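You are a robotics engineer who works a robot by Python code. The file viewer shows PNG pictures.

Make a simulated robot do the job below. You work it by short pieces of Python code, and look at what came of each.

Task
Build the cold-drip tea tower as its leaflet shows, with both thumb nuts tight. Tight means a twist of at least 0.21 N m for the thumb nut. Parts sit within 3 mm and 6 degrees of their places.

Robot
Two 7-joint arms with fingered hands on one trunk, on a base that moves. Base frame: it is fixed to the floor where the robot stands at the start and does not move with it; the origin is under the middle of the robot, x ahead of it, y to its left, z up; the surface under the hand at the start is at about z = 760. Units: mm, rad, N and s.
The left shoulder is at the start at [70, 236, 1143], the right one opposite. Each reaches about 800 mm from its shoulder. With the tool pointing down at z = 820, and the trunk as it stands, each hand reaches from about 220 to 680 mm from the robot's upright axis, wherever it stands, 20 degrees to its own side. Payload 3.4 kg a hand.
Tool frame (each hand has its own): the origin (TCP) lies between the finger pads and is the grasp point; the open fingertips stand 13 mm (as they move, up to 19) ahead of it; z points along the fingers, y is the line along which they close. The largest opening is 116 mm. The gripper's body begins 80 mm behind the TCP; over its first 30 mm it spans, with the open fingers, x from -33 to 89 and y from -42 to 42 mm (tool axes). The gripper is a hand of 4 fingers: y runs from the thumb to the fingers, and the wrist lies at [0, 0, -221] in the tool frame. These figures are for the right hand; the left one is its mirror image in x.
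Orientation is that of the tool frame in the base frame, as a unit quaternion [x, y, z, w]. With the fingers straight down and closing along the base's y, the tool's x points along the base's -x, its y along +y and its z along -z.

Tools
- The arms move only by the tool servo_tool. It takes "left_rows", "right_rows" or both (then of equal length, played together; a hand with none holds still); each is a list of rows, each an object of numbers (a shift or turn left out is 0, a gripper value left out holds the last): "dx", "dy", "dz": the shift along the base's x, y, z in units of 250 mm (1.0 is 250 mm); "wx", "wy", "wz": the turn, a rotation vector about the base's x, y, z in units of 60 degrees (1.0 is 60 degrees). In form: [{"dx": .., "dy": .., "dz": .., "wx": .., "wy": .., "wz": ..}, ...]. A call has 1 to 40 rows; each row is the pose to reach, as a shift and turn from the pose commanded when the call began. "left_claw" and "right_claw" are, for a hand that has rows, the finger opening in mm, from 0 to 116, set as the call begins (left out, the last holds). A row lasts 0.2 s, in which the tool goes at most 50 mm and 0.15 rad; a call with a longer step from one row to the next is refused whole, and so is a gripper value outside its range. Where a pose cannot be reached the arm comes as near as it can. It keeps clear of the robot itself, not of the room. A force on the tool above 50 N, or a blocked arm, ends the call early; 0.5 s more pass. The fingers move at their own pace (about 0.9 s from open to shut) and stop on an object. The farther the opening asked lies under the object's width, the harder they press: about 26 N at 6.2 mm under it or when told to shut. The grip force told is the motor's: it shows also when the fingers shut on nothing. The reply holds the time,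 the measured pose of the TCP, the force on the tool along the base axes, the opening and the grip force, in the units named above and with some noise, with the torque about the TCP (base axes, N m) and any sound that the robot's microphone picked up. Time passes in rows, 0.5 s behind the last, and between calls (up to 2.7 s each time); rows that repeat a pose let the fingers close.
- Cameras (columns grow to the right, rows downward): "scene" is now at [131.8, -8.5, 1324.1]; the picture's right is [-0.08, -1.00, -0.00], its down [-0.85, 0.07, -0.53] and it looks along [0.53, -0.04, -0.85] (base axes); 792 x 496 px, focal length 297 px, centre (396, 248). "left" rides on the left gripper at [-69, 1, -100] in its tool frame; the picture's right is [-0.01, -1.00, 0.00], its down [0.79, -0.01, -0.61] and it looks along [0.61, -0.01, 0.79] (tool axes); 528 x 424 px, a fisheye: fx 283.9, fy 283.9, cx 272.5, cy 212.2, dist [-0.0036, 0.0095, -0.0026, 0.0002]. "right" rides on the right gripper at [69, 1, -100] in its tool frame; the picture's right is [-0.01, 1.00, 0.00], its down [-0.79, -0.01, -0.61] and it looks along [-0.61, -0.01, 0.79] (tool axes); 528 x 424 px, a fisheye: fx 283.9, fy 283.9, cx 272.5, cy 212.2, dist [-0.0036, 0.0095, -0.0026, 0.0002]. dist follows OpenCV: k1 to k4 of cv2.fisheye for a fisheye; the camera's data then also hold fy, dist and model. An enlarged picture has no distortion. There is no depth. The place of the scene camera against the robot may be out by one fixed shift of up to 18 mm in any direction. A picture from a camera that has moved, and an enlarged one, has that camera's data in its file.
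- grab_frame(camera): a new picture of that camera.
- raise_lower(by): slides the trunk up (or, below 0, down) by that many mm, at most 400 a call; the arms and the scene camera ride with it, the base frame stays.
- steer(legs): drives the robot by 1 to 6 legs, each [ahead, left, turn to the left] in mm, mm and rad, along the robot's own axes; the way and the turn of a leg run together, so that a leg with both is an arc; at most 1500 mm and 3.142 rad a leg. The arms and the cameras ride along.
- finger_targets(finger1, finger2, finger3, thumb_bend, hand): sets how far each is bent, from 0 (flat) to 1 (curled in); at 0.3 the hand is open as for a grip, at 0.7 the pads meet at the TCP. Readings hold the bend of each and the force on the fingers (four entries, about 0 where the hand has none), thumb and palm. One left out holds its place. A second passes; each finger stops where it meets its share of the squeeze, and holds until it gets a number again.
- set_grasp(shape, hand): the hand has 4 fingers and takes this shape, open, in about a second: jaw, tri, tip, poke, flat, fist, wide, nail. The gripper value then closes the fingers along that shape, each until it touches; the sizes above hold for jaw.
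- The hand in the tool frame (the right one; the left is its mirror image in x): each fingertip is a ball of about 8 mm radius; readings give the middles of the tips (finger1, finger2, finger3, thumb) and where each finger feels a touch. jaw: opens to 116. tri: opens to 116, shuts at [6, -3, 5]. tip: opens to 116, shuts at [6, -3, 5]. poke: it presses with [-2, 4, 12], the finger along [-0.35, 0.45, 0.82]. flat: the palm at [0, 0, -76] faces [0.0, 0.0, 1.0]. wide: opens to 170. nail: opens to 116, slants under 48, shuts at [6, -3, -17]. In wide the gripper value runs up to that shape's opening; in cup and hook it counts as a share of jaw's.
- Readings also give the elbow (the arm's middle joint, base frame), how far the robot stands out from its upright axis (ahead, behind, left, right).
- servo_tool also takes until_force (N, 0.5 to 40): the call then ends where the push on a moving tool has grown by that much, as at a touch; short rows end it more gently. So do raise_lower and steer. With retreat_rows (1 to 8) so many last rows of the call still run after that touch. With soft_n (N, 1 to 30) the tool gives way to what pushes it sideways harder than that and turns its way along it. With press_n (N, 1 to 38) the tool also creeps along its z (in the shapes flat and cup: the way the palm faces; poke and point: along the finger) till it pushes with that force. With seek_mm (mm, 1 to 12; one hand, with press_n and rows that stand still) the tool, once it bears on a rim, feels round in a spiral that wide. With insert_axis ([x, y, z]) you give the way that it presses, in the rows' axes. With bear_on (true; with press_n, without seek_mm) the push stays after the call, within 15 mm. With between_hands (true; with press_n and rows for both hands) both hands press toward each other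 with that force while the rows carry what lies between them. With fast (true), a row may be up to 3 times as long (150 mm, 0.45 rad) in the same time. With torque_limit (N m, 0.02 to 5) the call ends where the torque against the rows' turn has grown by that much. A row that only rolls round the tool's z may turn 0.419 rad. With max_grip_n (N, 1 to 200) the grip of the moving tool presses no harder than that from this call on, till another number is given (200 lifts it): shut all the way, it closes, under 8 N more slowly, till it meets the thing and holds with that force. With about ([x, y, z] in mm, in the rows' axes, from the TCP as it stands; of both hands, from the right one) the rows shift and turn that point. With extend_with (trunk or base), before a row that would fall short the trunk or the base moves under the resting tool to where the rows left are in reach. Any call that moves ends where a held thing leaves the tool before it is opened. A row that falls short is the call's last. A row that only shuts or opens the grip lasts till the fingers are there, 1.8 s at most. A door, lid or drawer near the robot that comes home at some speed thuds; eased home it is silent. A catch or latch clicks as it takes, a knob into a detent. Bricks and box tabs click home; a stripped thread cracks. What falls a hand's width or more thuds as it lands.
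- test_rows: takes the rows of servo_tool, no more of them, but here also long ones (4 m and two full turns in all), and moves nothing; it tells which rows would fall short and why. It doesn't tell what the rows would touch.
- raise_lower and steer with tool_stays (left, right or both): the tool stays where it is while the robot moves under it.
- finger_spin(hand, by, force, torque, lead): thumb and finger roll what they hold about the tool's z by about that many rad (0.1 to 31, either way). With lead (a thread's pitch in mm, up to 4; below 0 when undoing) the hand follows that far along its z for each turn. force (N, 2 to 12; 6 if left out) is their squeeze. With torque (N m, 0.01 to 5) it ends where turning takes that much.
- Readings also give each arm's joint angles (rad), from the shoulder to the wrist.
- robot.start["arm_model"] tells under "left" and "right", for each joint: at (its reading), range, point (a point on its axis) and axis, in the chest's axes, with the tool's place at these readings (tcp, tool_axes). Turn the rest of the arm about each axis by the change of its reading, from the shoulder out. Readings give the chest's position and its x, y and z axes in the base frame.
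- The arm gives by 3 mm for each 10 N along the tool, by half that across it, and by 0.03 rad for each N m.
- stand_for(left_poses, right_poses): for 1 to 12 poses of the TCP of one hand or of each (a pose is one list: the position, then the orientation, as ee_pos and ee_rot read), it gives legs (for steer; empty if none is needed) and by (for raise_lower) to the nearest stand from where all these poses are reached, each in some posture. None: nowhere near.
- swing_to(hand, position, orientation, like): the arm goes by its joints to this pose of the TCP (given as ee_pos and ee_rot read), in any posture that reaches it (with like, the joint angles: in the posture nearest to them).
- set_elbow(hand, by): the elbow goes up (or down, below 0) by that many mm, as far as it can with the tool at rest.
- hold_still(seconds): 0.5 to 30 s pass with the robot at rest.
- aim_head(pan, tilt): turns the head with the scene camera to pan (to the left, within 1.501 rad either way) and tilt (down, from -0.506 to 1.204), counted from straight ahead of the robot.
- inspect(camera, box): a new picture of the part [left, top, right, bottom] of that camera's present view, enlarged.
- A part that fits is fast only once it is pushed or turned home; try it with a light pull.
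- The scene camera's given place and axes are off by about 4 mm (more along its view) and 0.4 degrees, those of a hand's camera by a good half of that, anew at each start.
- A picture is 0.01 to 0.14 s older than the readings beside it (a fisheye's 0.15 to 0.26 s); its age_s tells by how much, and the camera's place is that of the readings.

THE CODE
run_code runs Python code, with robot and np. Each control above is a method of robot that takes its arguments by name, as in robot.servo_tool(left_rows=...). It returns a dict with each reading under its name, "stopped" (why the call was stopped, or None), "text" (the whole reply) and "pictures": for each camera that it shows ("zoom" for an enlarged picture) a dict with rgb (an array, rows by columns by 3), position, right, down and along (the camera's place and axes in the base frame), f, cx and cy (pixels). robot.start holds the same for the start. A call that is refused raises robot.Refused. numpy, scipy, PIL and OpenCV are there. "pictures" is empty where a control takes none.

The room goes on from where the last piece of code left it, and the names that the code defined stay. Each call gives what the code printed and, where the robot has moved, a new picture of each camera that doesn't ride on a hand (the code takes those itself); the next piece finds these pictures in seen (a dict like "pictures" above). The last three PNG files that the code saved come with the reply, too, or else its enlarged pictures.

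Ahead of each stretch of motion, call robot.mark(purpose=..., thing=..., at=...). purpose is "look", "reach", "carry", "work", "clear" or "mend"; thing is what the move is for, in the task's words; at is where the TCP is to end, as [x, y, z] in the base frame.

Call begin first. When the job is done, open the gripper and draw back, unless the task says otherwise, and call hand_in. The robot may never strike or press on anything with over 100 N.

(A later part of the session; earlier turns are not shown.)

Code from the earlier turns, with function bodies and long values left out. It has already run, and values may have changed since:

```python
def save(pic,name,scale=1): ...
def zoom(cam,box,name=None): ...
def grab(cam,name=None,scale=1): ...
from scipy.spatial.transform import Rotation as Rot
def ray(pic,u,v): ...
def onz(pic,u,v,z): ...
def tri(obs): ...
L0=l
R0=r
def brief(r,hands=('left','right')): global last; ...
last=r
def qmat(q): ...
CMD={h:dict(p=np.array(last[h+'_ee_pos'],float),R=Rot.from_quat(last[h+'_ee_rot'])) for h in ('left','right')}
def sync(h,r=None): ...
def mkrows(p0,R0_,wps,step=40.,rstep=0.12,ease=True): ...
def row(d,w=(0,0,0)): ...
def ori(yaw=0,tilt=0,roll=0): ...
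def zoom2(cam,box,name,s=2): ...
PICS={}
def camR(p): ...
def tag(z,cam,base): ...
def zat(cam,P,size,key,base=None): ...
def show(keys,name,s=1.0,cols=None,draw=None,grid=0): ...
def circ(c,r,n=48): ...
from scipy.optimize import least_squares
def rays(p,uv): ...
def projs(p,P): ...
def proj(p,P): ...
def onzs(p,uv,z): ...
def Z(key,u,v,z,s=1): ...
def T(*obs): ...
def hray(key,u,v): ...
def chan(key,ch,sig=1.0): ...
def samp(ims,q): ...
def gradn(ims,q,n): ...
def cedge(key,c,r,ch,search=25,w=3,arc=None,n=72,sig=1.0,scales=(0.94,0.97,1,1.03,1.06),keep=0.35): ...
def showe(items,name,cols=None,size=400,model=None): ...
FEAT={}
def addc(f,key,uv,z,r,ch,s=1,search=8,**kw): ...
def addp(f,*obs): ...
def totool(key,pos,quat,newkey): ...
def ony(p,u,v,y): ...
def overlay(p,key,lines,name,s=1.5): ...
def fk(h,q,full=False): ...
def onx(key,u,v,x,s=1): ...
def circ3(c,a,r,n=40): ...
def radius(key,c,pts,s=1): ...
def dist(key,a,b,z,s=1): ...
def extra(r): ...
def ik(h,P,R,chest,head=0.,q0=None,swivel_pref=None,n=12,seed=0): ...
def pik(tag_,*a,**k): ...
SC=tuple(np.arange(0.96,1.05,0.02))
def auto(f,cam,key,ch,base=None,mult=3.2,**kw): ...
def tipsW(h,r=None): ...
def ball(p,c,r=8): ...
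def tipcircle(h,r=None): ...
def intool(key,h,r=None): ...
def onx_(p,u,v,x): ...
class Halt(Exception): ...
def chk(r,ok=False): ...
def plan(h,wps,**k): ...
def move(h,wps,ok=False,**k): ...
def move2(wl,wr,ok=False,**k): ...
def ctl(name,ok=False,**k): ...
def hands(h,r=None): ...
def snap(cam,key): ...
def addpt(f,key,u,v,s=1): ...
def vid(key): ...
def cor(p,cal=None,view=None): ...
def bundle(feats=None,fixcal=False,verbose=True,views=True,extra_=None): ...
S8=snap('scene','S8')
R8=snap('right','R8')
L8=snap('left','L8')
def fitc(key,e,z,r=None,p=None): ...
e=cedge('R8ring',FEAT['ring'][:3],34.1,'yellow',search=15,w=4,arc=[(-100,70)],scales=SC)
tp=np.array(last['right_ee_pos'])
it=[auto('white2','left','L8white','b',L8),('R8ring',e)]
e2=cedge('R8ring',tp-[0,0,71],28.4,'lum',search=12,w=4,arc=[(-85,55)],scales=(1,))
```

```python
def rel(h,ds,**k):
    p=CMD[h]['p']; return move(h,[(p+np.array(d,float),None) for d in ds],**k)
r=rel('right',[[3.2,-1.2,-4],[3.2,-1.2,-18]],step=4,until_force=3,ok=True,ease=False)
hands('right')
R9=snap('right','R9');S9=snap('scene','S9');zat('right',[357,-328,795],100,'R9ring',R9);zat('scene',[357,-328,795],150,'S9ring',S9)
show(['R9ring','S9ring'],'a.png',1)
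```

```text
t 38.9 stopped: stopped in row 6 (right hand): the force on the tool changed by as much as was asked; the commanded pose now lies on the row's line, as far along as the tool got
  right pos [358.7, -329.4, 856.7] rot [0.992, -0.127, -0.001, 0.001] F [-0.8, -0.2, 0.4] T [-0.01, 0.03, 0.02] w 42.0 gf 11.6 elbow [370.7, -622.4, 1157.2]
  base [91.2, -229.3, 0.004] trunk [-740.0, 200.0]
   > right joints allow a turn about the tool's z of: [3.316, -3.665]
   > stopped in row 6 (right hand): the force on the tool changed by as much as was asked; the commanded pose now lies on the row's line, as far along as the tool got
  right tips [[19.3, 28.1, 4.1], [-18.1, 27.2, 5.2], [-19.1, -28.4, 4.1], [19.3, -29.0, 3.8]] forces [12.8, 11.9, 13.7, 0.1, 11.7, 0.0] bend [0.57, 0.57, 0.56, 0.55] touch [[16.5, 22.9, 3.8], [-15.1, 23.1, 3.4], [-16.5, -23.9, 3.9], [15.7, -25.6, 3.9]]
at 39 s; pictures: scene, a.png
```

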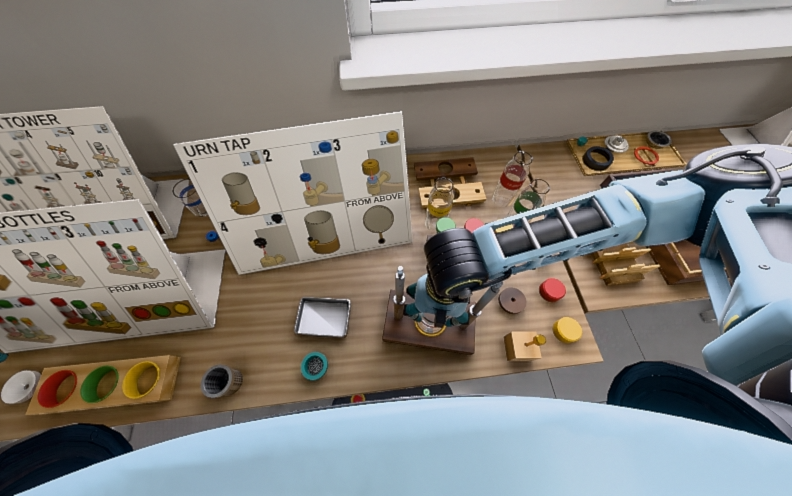

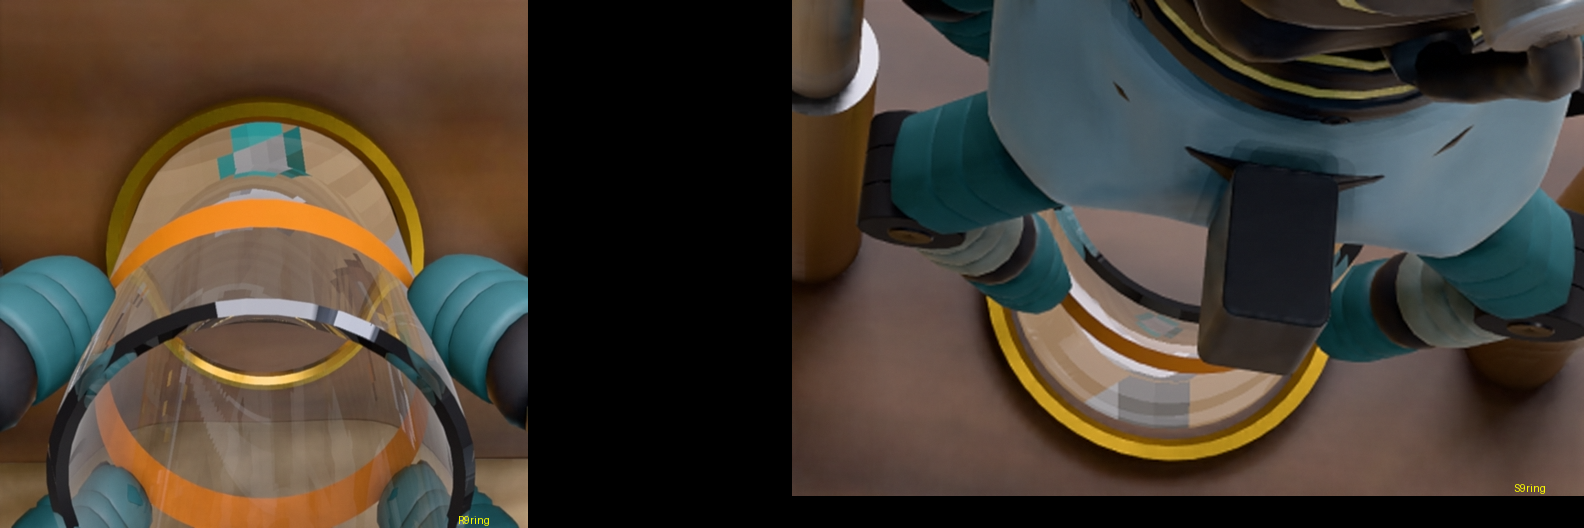

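```python
robot.mark(purpose='clear',thing='carafe with the orange band',at=[357,-328,1075])
rel('right',[[0,0,0]],claw=60)
hands('right')
robot.mark(purpose='mend',thing='white funnel, grip anew',at=[314.4,487.2,775])
dl=np.array([314.4,487.2,775])-np.array(last['left_ee_pos'])
move2([(CMD['left']['p']+dl,None)],[([357.5,-328.5,900],None),([357,-328,1075],None)],step=35)
hands('left')
R10=snap('right','R10');L10=snap('left','L10')
show(['L10','R10'],'a.png',1.5,draw=[(circ([357,-328,870],28.5),'red')])
```

```text
t 40.0 stopped: None
  right pos [358.9, -329.3, 856.8] rot [0.992, -0.127, -0.001, 0.001] F [0.2, 0.3, -0.7] T [-0.01, -0.01, 0.01] w 60.4 gf 0.1 elbow [368.3, -623.8, 1158.3]
  base [91.2, -229.3, 0.004] trunk [-740.0, 200.0]
   > right joints allow a turn about the tool's z of: [3.316, -3.665]
  right tips [[18.8, 37.6, 3.8], [-19.0, 38.2, 3.6], [-18.8, -38.3, 4.1], [19.4, -37.8, 4.9]] forces [0.0, 0.0, 0.0, 0.0, 0.0, 0.0] bend [0.49, 0.49, 0.49, 0.49] touch None
t 42.2 stopped: None
  left pos [312.9, 487.5, 774.9] rot [-0.694, 0.72, 0.0, 0.0] F [-0.4, 0.3, 0.7] T [0.01, 0.01, -0.01] w 69.0 gf 0.1 elbow [207.3, 273.9, 1187.3]
  right pos [357.9, -327.7, 1074.9] rot [0.992, -0.127, -0.001, 0.001] F [-1.2, -0.3, 0.2] T [-0.01, -0.02, -0.02] w 60.2 gf 0.0 elbow [378.7, -629.7, 1256.4]
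  base [91.2, -229.3, 0.004] trunk [-740.0, 200.0]
   > left joints allow a turn about the tool's z of: [1.92, -4.014]
   > right joints allow a turn about the tool's z of: [2.618, -3.316]
  left tips [[-19.3, 42.5, 5.3], [19.2, 41.5, 5.1], [19.0, -42.5, 5.0], [-19.6, -43.3, 5.0]] forces [0.0, 0.0, 0.0, 0.0, 0.0, 0.0] bend [0.46, 0.46, 0.46, 0.47] touch None
at 42 s; pictures: scene, a.png
```

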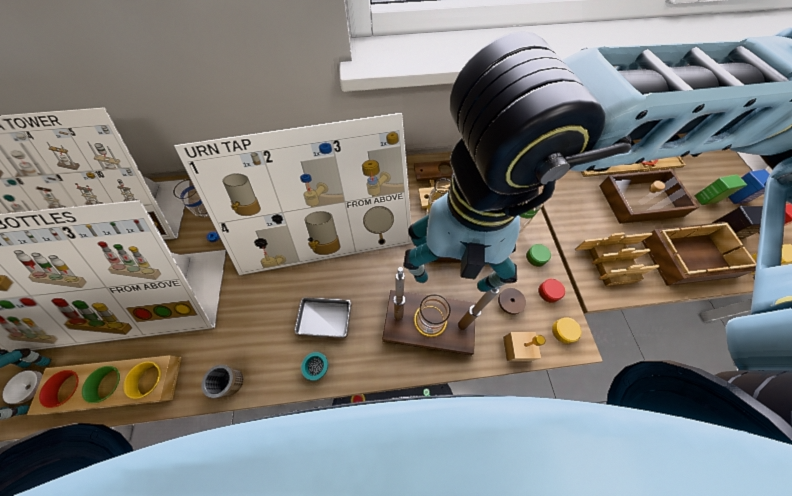

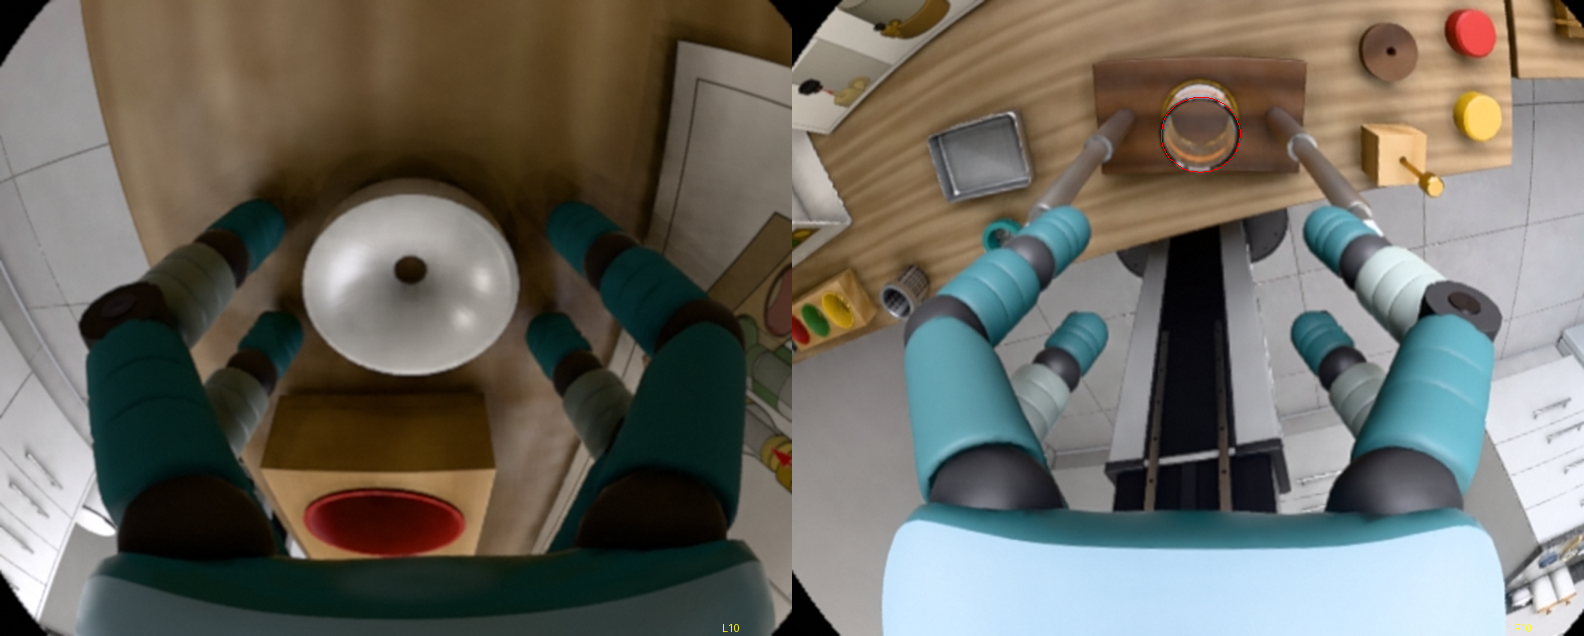

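```python
R10=snap('right','R10');S10=snap('scene','S10');L10=snap('left','L10')
FEAT['carafe']=np.array([357,-328,870,28.6])
it=[auto('carafe','right','R10carafe','dark',R10,search=12),auto('carafe','scene','S10carafe','dark',S10,search=12),auto('ring','scene','S10ring','lum',S10,arc=[(100,260)]),auto('white2','left','L10white','b',L10)]
bundle(verbose=['carafe','white2','ring'])
r=rel('left',[[0,0,0]],claw=0,max_grip_n=6)
hands('left'); print(tipcircle('left'))
L11=snap('left','L11'); zat('left',last['left_ee_pos'],110,'L11white',L11)
showe(it,'b.png',size=380); show(['L11white'],'a.png',1.5)
```

```text
scene [-0.   1.2 -4.1] [-0.1, -0.0, 0.06] sd [1.4 2.2 3.5] [0.07, 0.06, 0.06]
left [-2.1  0.7  7.7] [-0.41, -0.0, 0.25] sd [0.7 1.1 1.4] [0.11, 0.1, 0.1]
right [ 0.1  2.1 -1.9] [0.14, 0.02, 0.02] sd [0.4 1.  1.3] [0.07, 0.07, 0.07]
shift [ 6.4 -5.   5.7] cost 58.1
ring [ 357.  -328.   790.2   34.2] sd [0.4 0.4 1.8] {'S2tower': 0.32, 'R1tower': 0.14, 'R0': 0.83, 'S0c': 0.52, 'S3ring': 0.1, 'R7ring': 0.1, 'S7ring': 0.15, 'S10ring': 0.06}
white2 [312.7 488.4 778.3  29. ] sd [0.6 0.7 1.7] {'L6white2': 0.18, 'S6white': 0.19, 'L8white': 0.16, 'L10white': 0.08}
carafe [ 357.3 -327.9  871.2   28.8] sd [0.5 0.5 2.4] {'R10carafe': 0.26, 'S10carafe': 0.34}
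t 44.0 stopped: None
  left pos [312.9, 487.4, 774.7] rot [-0.694, 0.72, 0.0, 0.0] F [0.3, 0.5, 0.3] T [0.01, -0.04, -0.01] w 42.6 gf 5.5 elbow [207.3, 273.9, 1187.3]
  base [91.2, -229.3, 0.004] trunk [-740.0, 200.0]
   > left joints allow a turn about the tool's z of: [1.92, -4.014]
  left tips [[-19.2, 31.7, 4.3], [19.4, 29.6, 3.9], [19.4, -28.0, 5.5], [-19.7, -29.3, 3.9]] forces [5.1, 5.4, 4.3, 0.1, 6.2, 0.0] bend [0.54, 0.55, 0.56, 0.55] touch [[-15.3, 26.0, 5.0], [15.8, 24.4, 4.3], [14.6, -24.6, 3.9], [-16.0, -22.4, 3.8]]
(array([-1.3,  0.9]), np.float64(35.481480555284946))
at 44 s; pictures: scene, b.png, a.png
```

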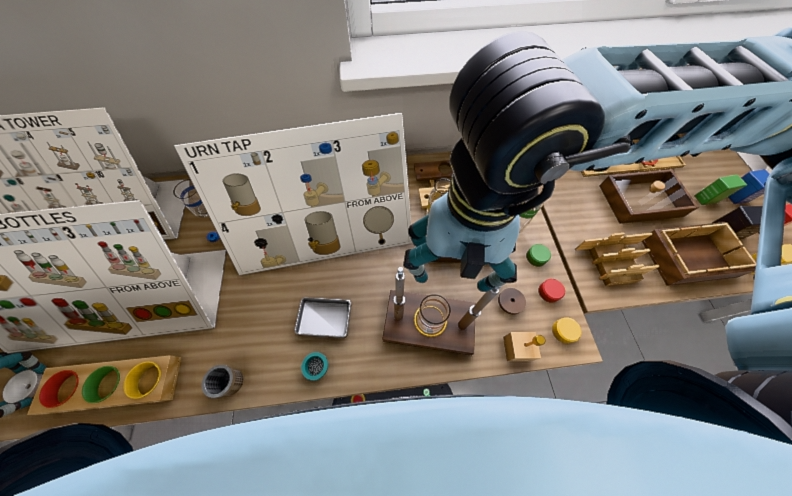

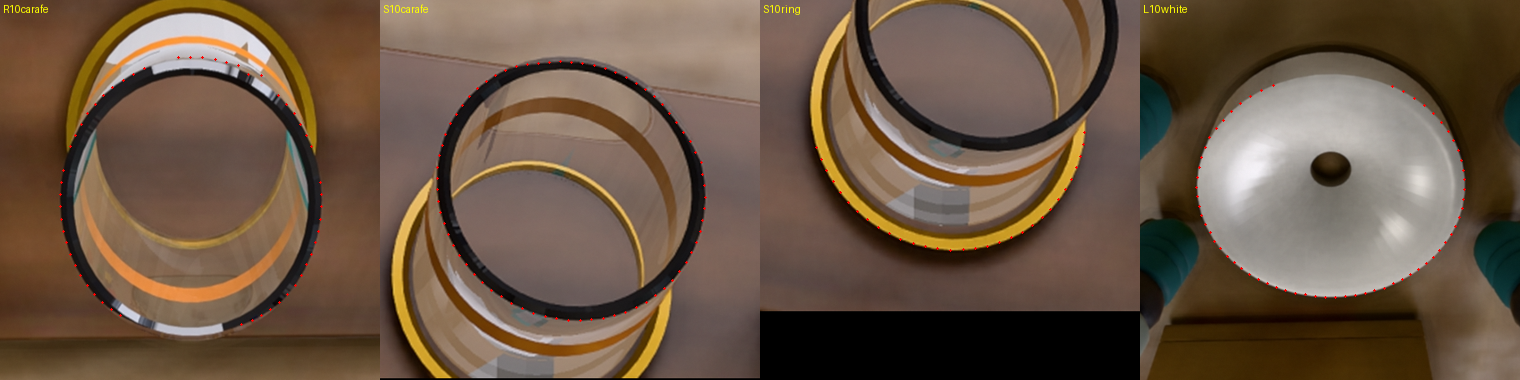

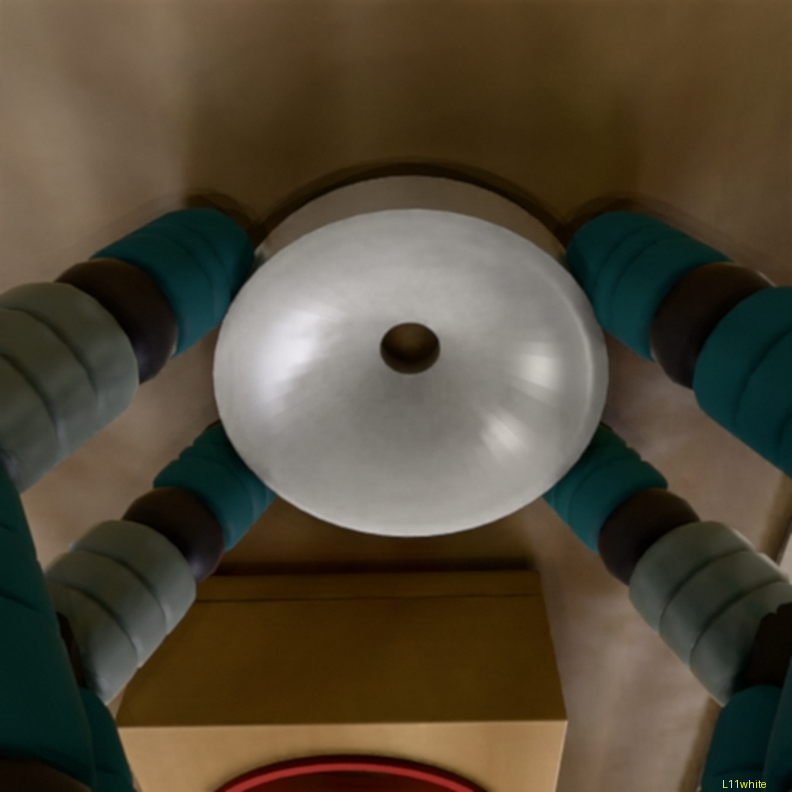

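```python
def inhand(h,key,r0,z0,ch,mult=3.6,**kw):
    """fit a circle held in the hand, in the tool frame; returns free-z fit with radius r0"""
    b=snap(h,key); tp=np.array(last[h+'_ee_pos']); R=qmat(last[h+'_ee_rot'])
    c=tp+R@np.array([0,0,z0]); zat(h,c,r0*mult,key+'z',b)
    kw.setdefault('search',25);kw.setdefault('w',4);kw.setdefault('scales',tuple(np.arange(.9,1.11,.02)))
    e=cedge(key+'z',c,r0,ch,**kw); p=intool(key+'z',h)
    def f(x):
        o,d=rays(p,e); X=o+d*((x[2]-o[2])/d[:,2])[:,None]; return np.hypot(X[:,0]-x[0],X[:,1]-x[1])-r0
    s=least_squares(f,[0,0,z0],loss='soft_l1',f_scale=.2)
    print('in hand',s.x,'res',round(float(np.median(np.abs(s.fun))),2),'tips circle',tipcircle(h)); return s.x,(key+'z',e)
_,i1=inhand('left','L11',28.9,-3,'b')
robot.mark(purpose='reach',thing='light shelf (step 4); left hand tries its grip on the funnel',at=[660,-449,940])
move2([(CMD['left']['p']+[0,0,10],None)],[([450,-370,1070],ori(140)),([660,-449,940],ori(90.9))])
hands('left')
_,i2=inhand('left','L12',28.9,-3,'b')
showe([i1,i2],'a.png',size=500)
R12=snap('right','R12');show(['R12'],'b.png',2)
```

```text
in hand [-1.5  0.2 -3.4] res 0.04 tips circle (array([-1.3,  0.9]), np.float64(35.481480555284946))
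t 47.0 stopped: None
  left pos [313.5, 488.3, 786.7] rot [-0.694, 0.72, 0.0, 0.0] F [0.4, 0.2, 0.0] T [-0.01, 0.0, 0.02] w 42.5 gf 5.9 elbow [198.0, 278.8, 1200.1]
  right pos [660.7, -448.9, 939.8] rot [0.713, -0.701, -0.001, 0.002] F [-0.4, -0.3, -0.1] T [-0.01, 0.05, -0.04] w 60.2 gf 0.0 elbow [394.6, -602.2, 1199.9]
  base [91.2, -229.3, 0.004] trunk [-740.0, 200.0]
   > left joints allow a turn about the tool's z of: [1.92, -4.014]
   > right joints allow a turn about the tool's z of: [2.443, -3.491]
  left tips [[-19.2, 31.7, 4.3], [19.4, 29.6, 3.9], [19.4, -28.0, 5.5], [-18.7, -28.1, 4.8]] forces [5.2, 5.3, 4.3, 0.0, 6.1, 0.0] bend [0.54, 0.55, 0.56, 0.55] touch [[-16.0, 26.3, 4.9], [15.6, 23.8, 4.2], [15.0, -23.8, 3.4], [-16.1, -23.3, 4.3]]
in hand [-0.7 -2.2 -2.1] res 0.04 tips circle (array([-0.6,  1.4]), np.float64(35.07722627637176))
at 47 s; pictures: scene, a.png, b.png
```

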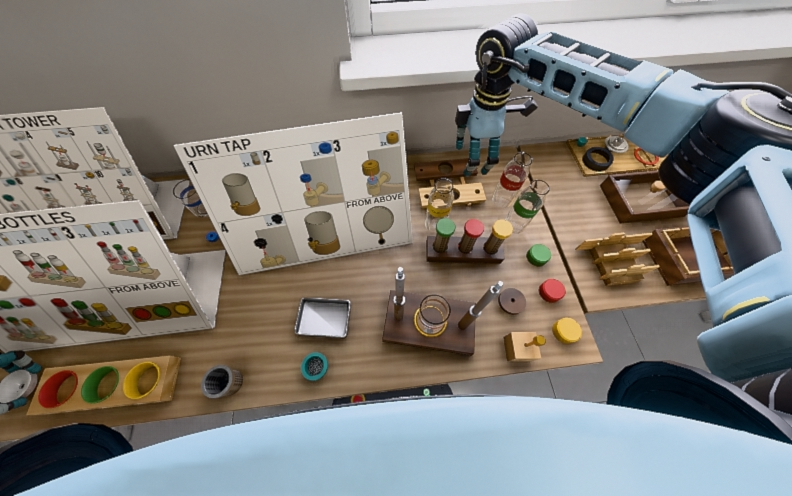

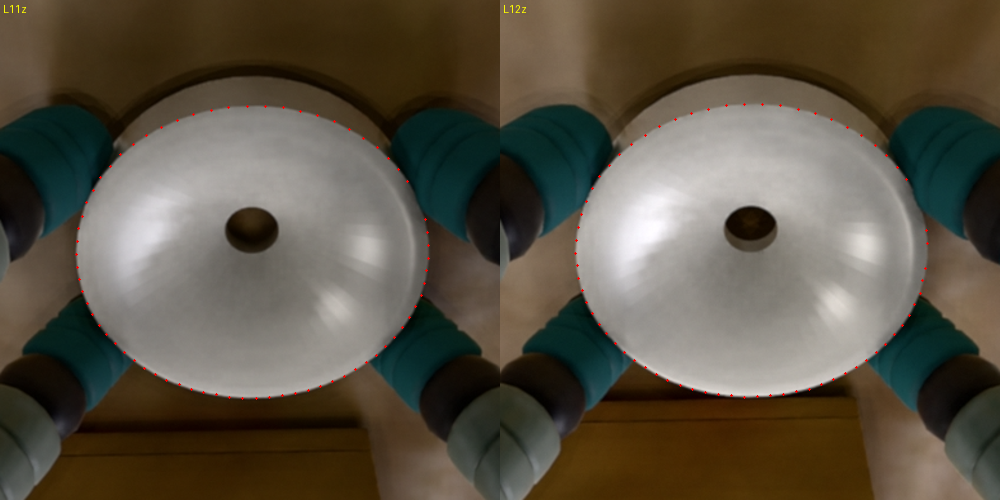

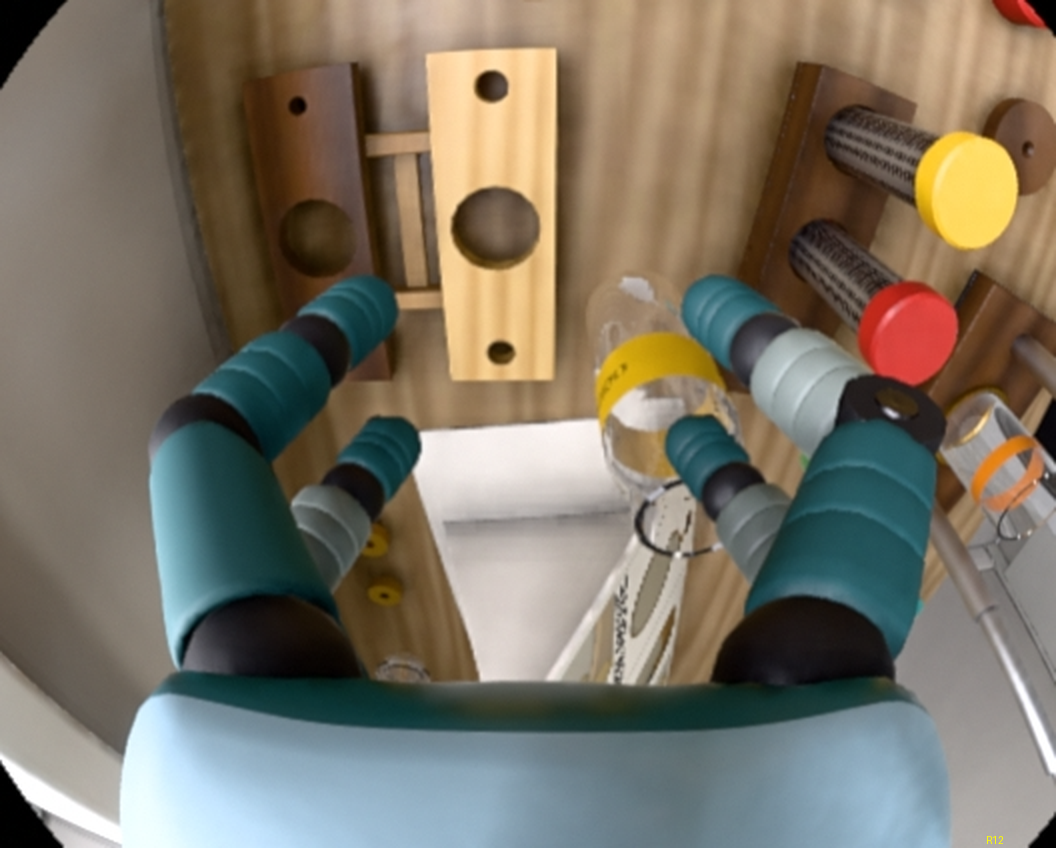

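```python
MOUNT={}
for h,p_ in(('left',L0),('right',R0)):
    R=qmat(robot.start[h+'_ee_rot']); MOUNT[h]=(R.T@(p_['position']-np.array(robot.start[h+'_ee_pos'])),R.T@camR(p_))
    print(h,MOUNT[h][0],MOUNT[h][1].round(3).tolist())
def intool(key,h,r=None):
    p=PICS[key]; q=dict(p); q['position']=MOUNT[h][0]; M=MOUNT[h][1]; q['R0']=M; q['vid']=None
    q['right'],q['down'],q['along']=M.T; return cor(q)
def toolpose(p,h):
    R=p['R0']@np.linalg.inv(MOUNT[h][1]); return np.array(p['position'])-R@MOUNT[h][0],R
def smooth(pts,n=2):
    """cut the corners of a list of (pos,Rot)"""
    for _ in range(n):
        o=[pts[0]]
        for i,((p,R),(q,S)) in enumerate(zip(pts[:-1],pts[1:])):
            p=np.array(p,float);q=np.array(q,float); rv=(S*R.inv()).as_rotvec()
            if i>0:o.append((.75*p+.25*q,Rot.from_rotvec(rv*.25)*R))
            if i<len(pts)-2:o.append((.25*p+.75*q,Rot.from_rotvec(rv*.75)*R))
        o.append(pts[-1]);pts=o
    return pts
def mkrows(p0,R0_,wps,step=40.,rstep=0.12,ease=True,rad=None):
    """rows at an even pace along the waypoints; gentle start and end"""
    P=[np.array(p0,float)];Rs=[R0_]
    for p,R in wps:
        P.append(np.array(p,float) if p is not None else P[-1]);Rs.append(R if R is not None else Rs[-1])
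    cost=np.array([max(np.linalg.norm(P[i+1]-P[i])/step,(Rs[i+1]*Rs[i].inv()).magnitude()/rstep,1e-6) for i in range(len(wps))])
    cum=np.r_[0,np.cumsum(cost)]; tot=cum[-1]
    if ease and tot>2.2:
        n=int(np.ceil(tot+1.25-1e-3)); w=np.ones(n); w[0]=.55; w[-1]=.4; w[-2]=.8
    else: n=max(1,int(np.ceil(tot-1e-3))); w=np.ones(n)
    rows=[]
    for s in np.cumsum(w)/w.sum()*tot:
        i=min(int(np.searchsorted(cum,s,side='right'))-1,len(cost)-1); t=min(1,(s-cum[i])/cost[i])
        p=P[i]+t*(P[i+1]-P[i]); R=Rot.from_rotvec((Rs[i+1]*Rs[i].inv()).as_rotvec()*t)*Rs[i]
        rows.append(row(p-P[0],(R*Rs[0].inv()).as_rotvec()))
    return rows,P[-1],Rs[-1]
sync('left')
robot.mark(purpose='carry',thing='white funnel onto the carafe',at=[357,-328,880])
wp=[([313.5,488,830],ori(88)),([335,400,900],ori(75)),([385,100,1010],ori(30)),([385,-170,1080],ori(-5)),([362,-300,1082],ori(-14.5)),([357.2,-328,1060],ori(-14.5)),([357.2,-328,895],ori(-14.5))]
move('left',wp,step=38)
hands('left')
```

```text
left [ -71.7    2.8 -101.1] [[-0.008, 0.794, 0.608], [-1.0, -0.005, -0.008], [-0.003, -0.608, 0.794]]
right [ 69.7   2.8 -98.7] [[-0.008, -0.795, -0.607], [1.0, -0.006, -0.005], [-0.0, -0.607, 0.795]]
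Traceback (most recent call last):
  File "code49", line 40, in <module>
    move('left',wp,step=38)
    ~~~~^^^^^^^^^^^^^^^^^^^
  File "code39", line 12, in move
    plan(h,wps,**k); return chk(_move(h,wps,**k),ok)
    ~~~~^^^^^^^^^^^
  File "code39", line 8, in plan
    if 'every row' not in t: raise Halt(t)
                             ^^^^^^^^^^^^^
Halt: left hand would fall short: row 15, 16, 17, 18 (row 15: joint 4 at its end (1 is at the shoulder); short by 22.0 mm and 0.052 rad; another posture of the arm reaches the last pose; with extend_with the robot looks for a place from which the rows are in reach)
left fingertips at the last pose, as now bent (base frame): [[384.0, -303.0, 889.0], [347.0, -295.0, 890.0], [332.0, -351.0, 889.0], [369.0, -360.0, 890.0]]
at 47 s; pictures: scene
```

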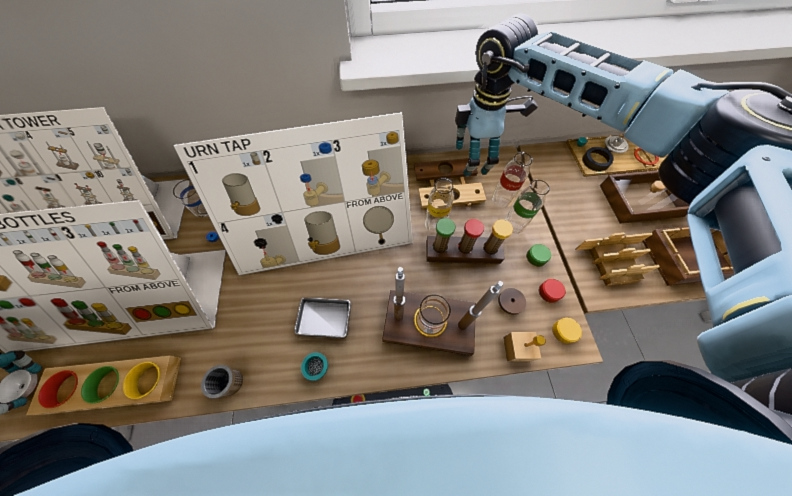

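```python
wp=[([313.5,488,830],ori(88)),([330,400,870],ori(75)),([370,200,885],ori(45)),([400,50,915],ori(25)),([405,-70,985],ori(8)),([395,-165,1075],ori(-5)),([364,-300,1085],ori(-14.5)),([357.2,-328,1060],ori(-14.5)),([357.2,-328,897],ori(-14.5))]
move('left',wp,step=38)
hands('left')
```

```text
t 54.4 stopped: None
  left pos [357.9, -328.4, 896.5] rot [0.127, 0.992, -0.001, -0.002] F [-0.2, 0.0, -2.1] T [0.0, -0.01, -0.03] w 42.2 gf 6.3 elbow [427.8, -36.4, 1175.8]
  base [91.2, -229.3, 0.004] trunk [-740.0, 200.0]
   > left joints allow a turn about the tool's z of: [2.967, -3.316]
  left tips [[-19.2, 31.7, 4.3], [18.7, 29.2, 4.1], [19.3, -28.2, 5.0], [-18.7, -28.1, 4.8]] forces [5.2, 5.4, 4.6, 0.1, 6.1, 0.0] bend [0.54, 0.55, 0.56, 0.56] touch [[-14.3, 26.8, 4.9], [15.4, 23.5, 3.4], [15.5, -23.1, 4.2], [-17.2, -23.0, 3.9]]
at 54 s; pictures: scene
```

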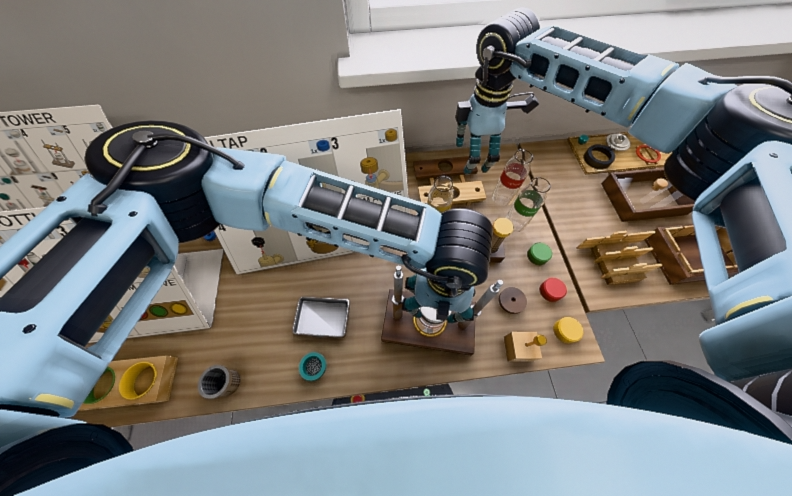

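```python
x_,i1=inhand('left','L13',28.9,-3,'b')
L13=PICS['L13']; tp,Rt=toolpose(L13,'left'); print('tool by camera',tp,'reading',last['left_ee_pos'],'funnel top',tp+Rt@x_)
zat('left',[357,-328,872],100,'L13c',L13); S13=snap('scene','S13'); zat('scene',[357,-328,880],130,'S13c',S13)
show(['L13c','S13c'],'a.png',1.0,draw=[(circ(FEAT['carafe'][:3],28.7),'red'),(circ(FEAT['ring'][:3],34.2),'red'),(circ(tp+Rt@x_,28.9),'cyan')])
show(['L13c'],'b.png',2)
```

```text
in hand [-2.2  2.6 -3.3] res 0.07 tips circle (array([-0.9,  1.2]), np.float64(34.9321189493396))
tool by camera [ 356.9 -328.7  897.1] reading [357.9, -328.4, 896.5] funnel top [ 359.7 -326.7  900.4]
at 54 s; pictures: a.png, b.png
```

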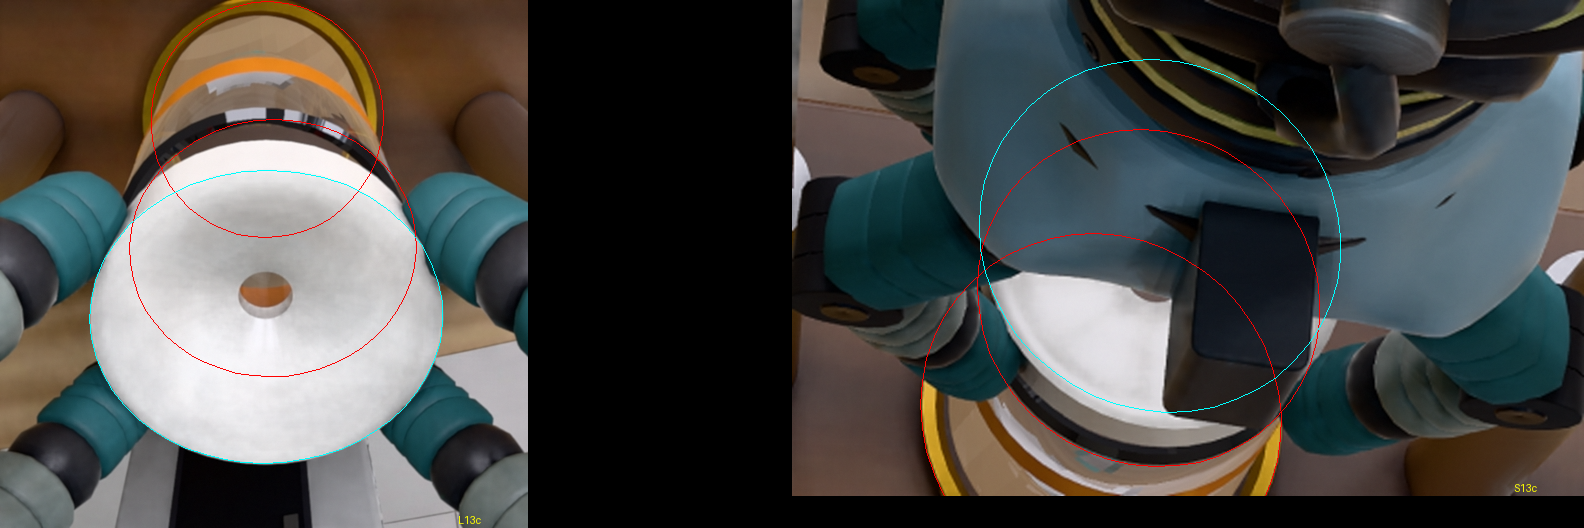

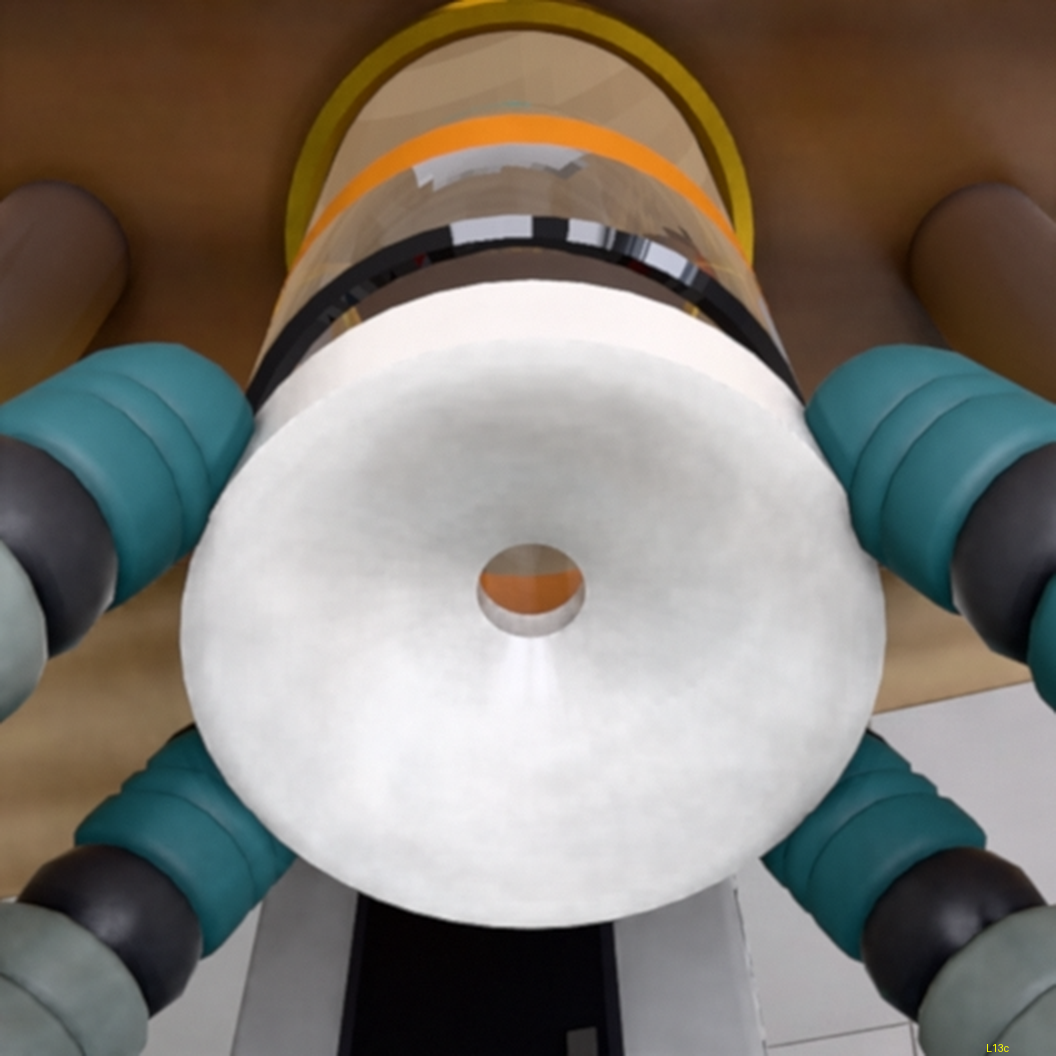

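```python
e=cedge('L13c',FEAT['carafe'][:3],28.7,'dark',search=18,w=3,arc=[(-75,-30),(0,45)],scales=(1,))
e3=cedge('L13c',FEAT['ring'][:3],34.2,'yellow',search=14,w=3,arc=[(-105,-40),(10,75)],scales=(1,))
e4=cedge('S13c',tp+Rt@x_,28.9,'lum',search=22,w=3,arc=[(100,185)],scales=(1,))
e5=cedge('S13c',FEAT['carafe'][:3],28.7,'dark',search=6,w=3,arc=[(125,205)],scales=(1,))
print('rim',fitc('L13c',e,871.2,28.7),'ring',fitc('L13c',e3,790.2,34.2),'funnel',tp+Rt@x_)
print('scene: funnel',fitc('S13c',e4,900.3,28.9),'rim',fitc('S13c',e5,871.2,28.7))
showe([('L13c',e),('L13c',e3),('S13c',e4),('S13c',e5)],'a.png',size=400)
```

```text
rim (array([ 359.9, -326.3,  871.2,   28.7]), 0.05) ring (array([ 358.2, -326.1,  790.2,   34.2]), 0.05) funnel [ 359.7 -326.7  900.4]
scene: funnel (array([ 357. , -327.3,  900.3,   28.9]), 0.03) rim (array([ 357.5, -328.2,  871.2,   28.7]), 0.03)
at 54 s; pictures: a.png
```

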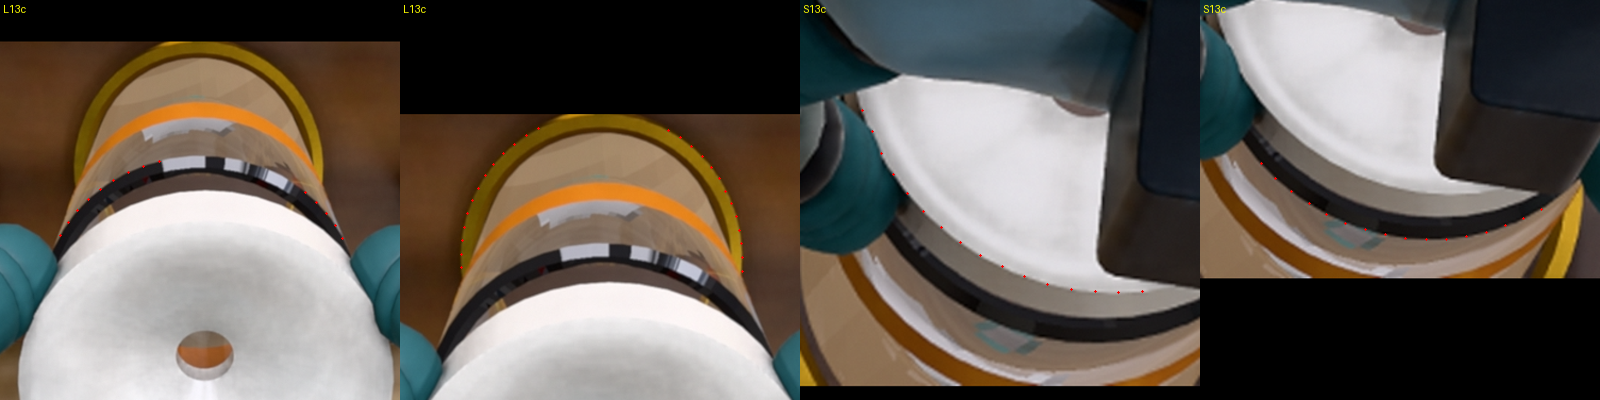

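```python
r=rel('left',[[0.3,-0.2,-6],[0.3,-0.2,-22]],step=4,until_force=2.5,ok=True,ease=False)
hands('left')
L14=snap('left','L14');S14=snap('scene','S14');zat('left',[357,-328,878],100,'L14c',L14);zat('scene',[357,-328,878],130,'S14c',S14)
show(['L14c','S14c'],'a.png',1)
```

```text
t 56.1 stopped: stopped in row 6 (left hand): the force on the tool changed by as much as was asked; the commanded pose now lies on the row's line, as far along as the tool got
  left pos [358.8, -328.2, 880.8] rot [0.127, 0.992, -0.001, -0.002] F [-0.4, -1.0, 0.3] T [-0.05, -0.01, -0.01] w 42.2 gf 6.0 elbow [424.3, -41.0, 1172.4]
  base [91.2, -229.3, 0.004] trunk [-735.0, 205.0]
   > left joints allow a turn about the tool's z of: [2.967, -3.316]
   > stopped in row 6 (left hand): the force on the tool changed by as much as was asked; the commanded pose now lies on the row's line, as far along as the tool got
  left tips [[-19.0, 29.5, 4.8], [18.7, 29.2, 4.1], [19.3, -28.2, 5.0], [-18.7, -28.1, 4.8]] forces [5.9, 5.9, 5.6, 0.1, 6.7, 0.0] bend [0.55, 0.56, 0.57, 0.56] touch [[-14.8, 26.2, 4.2], [16.5, 23.9, 3.5], [14.3, -23.1, 4.4], [-17.6, -22.0, 3.8]]
at 56 s; pictures: scene, a.png
```

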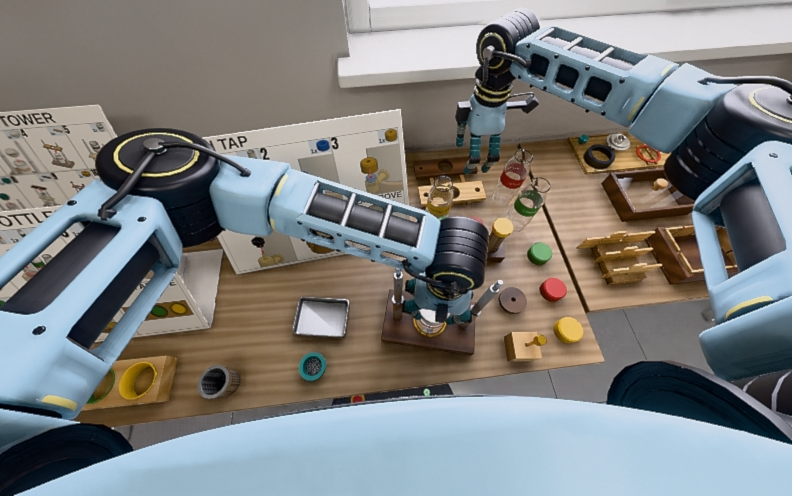

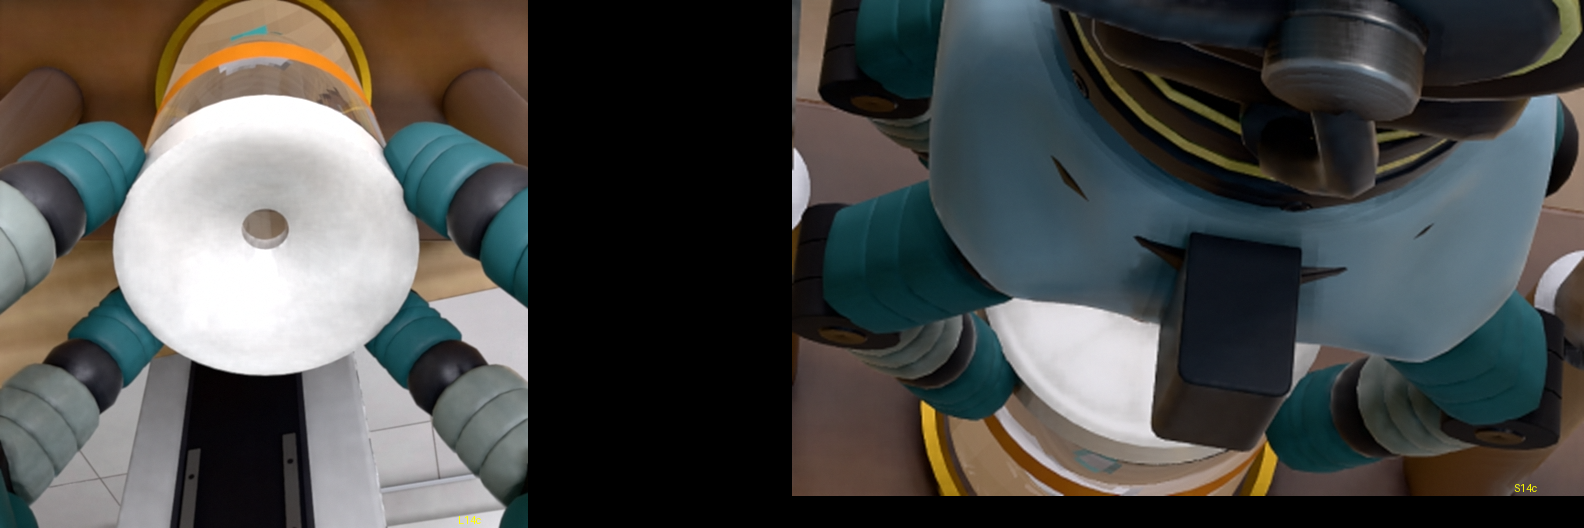

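```python
robot.mark(purpose='clear',thing='white funnel',at=[420,-70,1090])
rel('left',[[0,0,0]],claw=60,quiet=True)
p=CMD['left']['p']
move('left',[(p+[0,0,175],None),([375,-270,1085],None),([420,-70,1090],ori(-5))],step=38)
R15=snap('right','R15');S15=snap('scene','S15')
zat('right',[682,-437,785],210,'R15ls',R15);zat('right',[771,-435,785],200,'R15ds',R15);zat('scene',[715,-437,785],260,'S15sh',S15)
zat('scene',[661,-505,1040],170,'S15cam',S15);zat('scene',[357,-328,875],150,'S15c',S15)
show(['R15ls','R15ds'],'a.png',1.5,grid=75);show(['S15sh','S15cam','S15c'],'b.png',1,2,grid=100)
```

```text
> left joints allow a turn about the tool's z of: [2.967, -3.316]
t 61.3 stopped: None
  left pos [418.5, -70.3, 1090.1] rot [0.042, 0.999, 0.002, 0.003] F [0.5, 0.2, -0.2] T [0.02, 0.01, -0.02] w 60.2 gf 0.1 elbow [337.4, 213.3, 1237.4]
  base [91.2, -229.3, 0.004] trunk [-735.0, 205.0]
   > left joints allow a turn about the tool's z of: [2.793, -3.316]
at 61 s; pictures: scene, a.png, b.png
```

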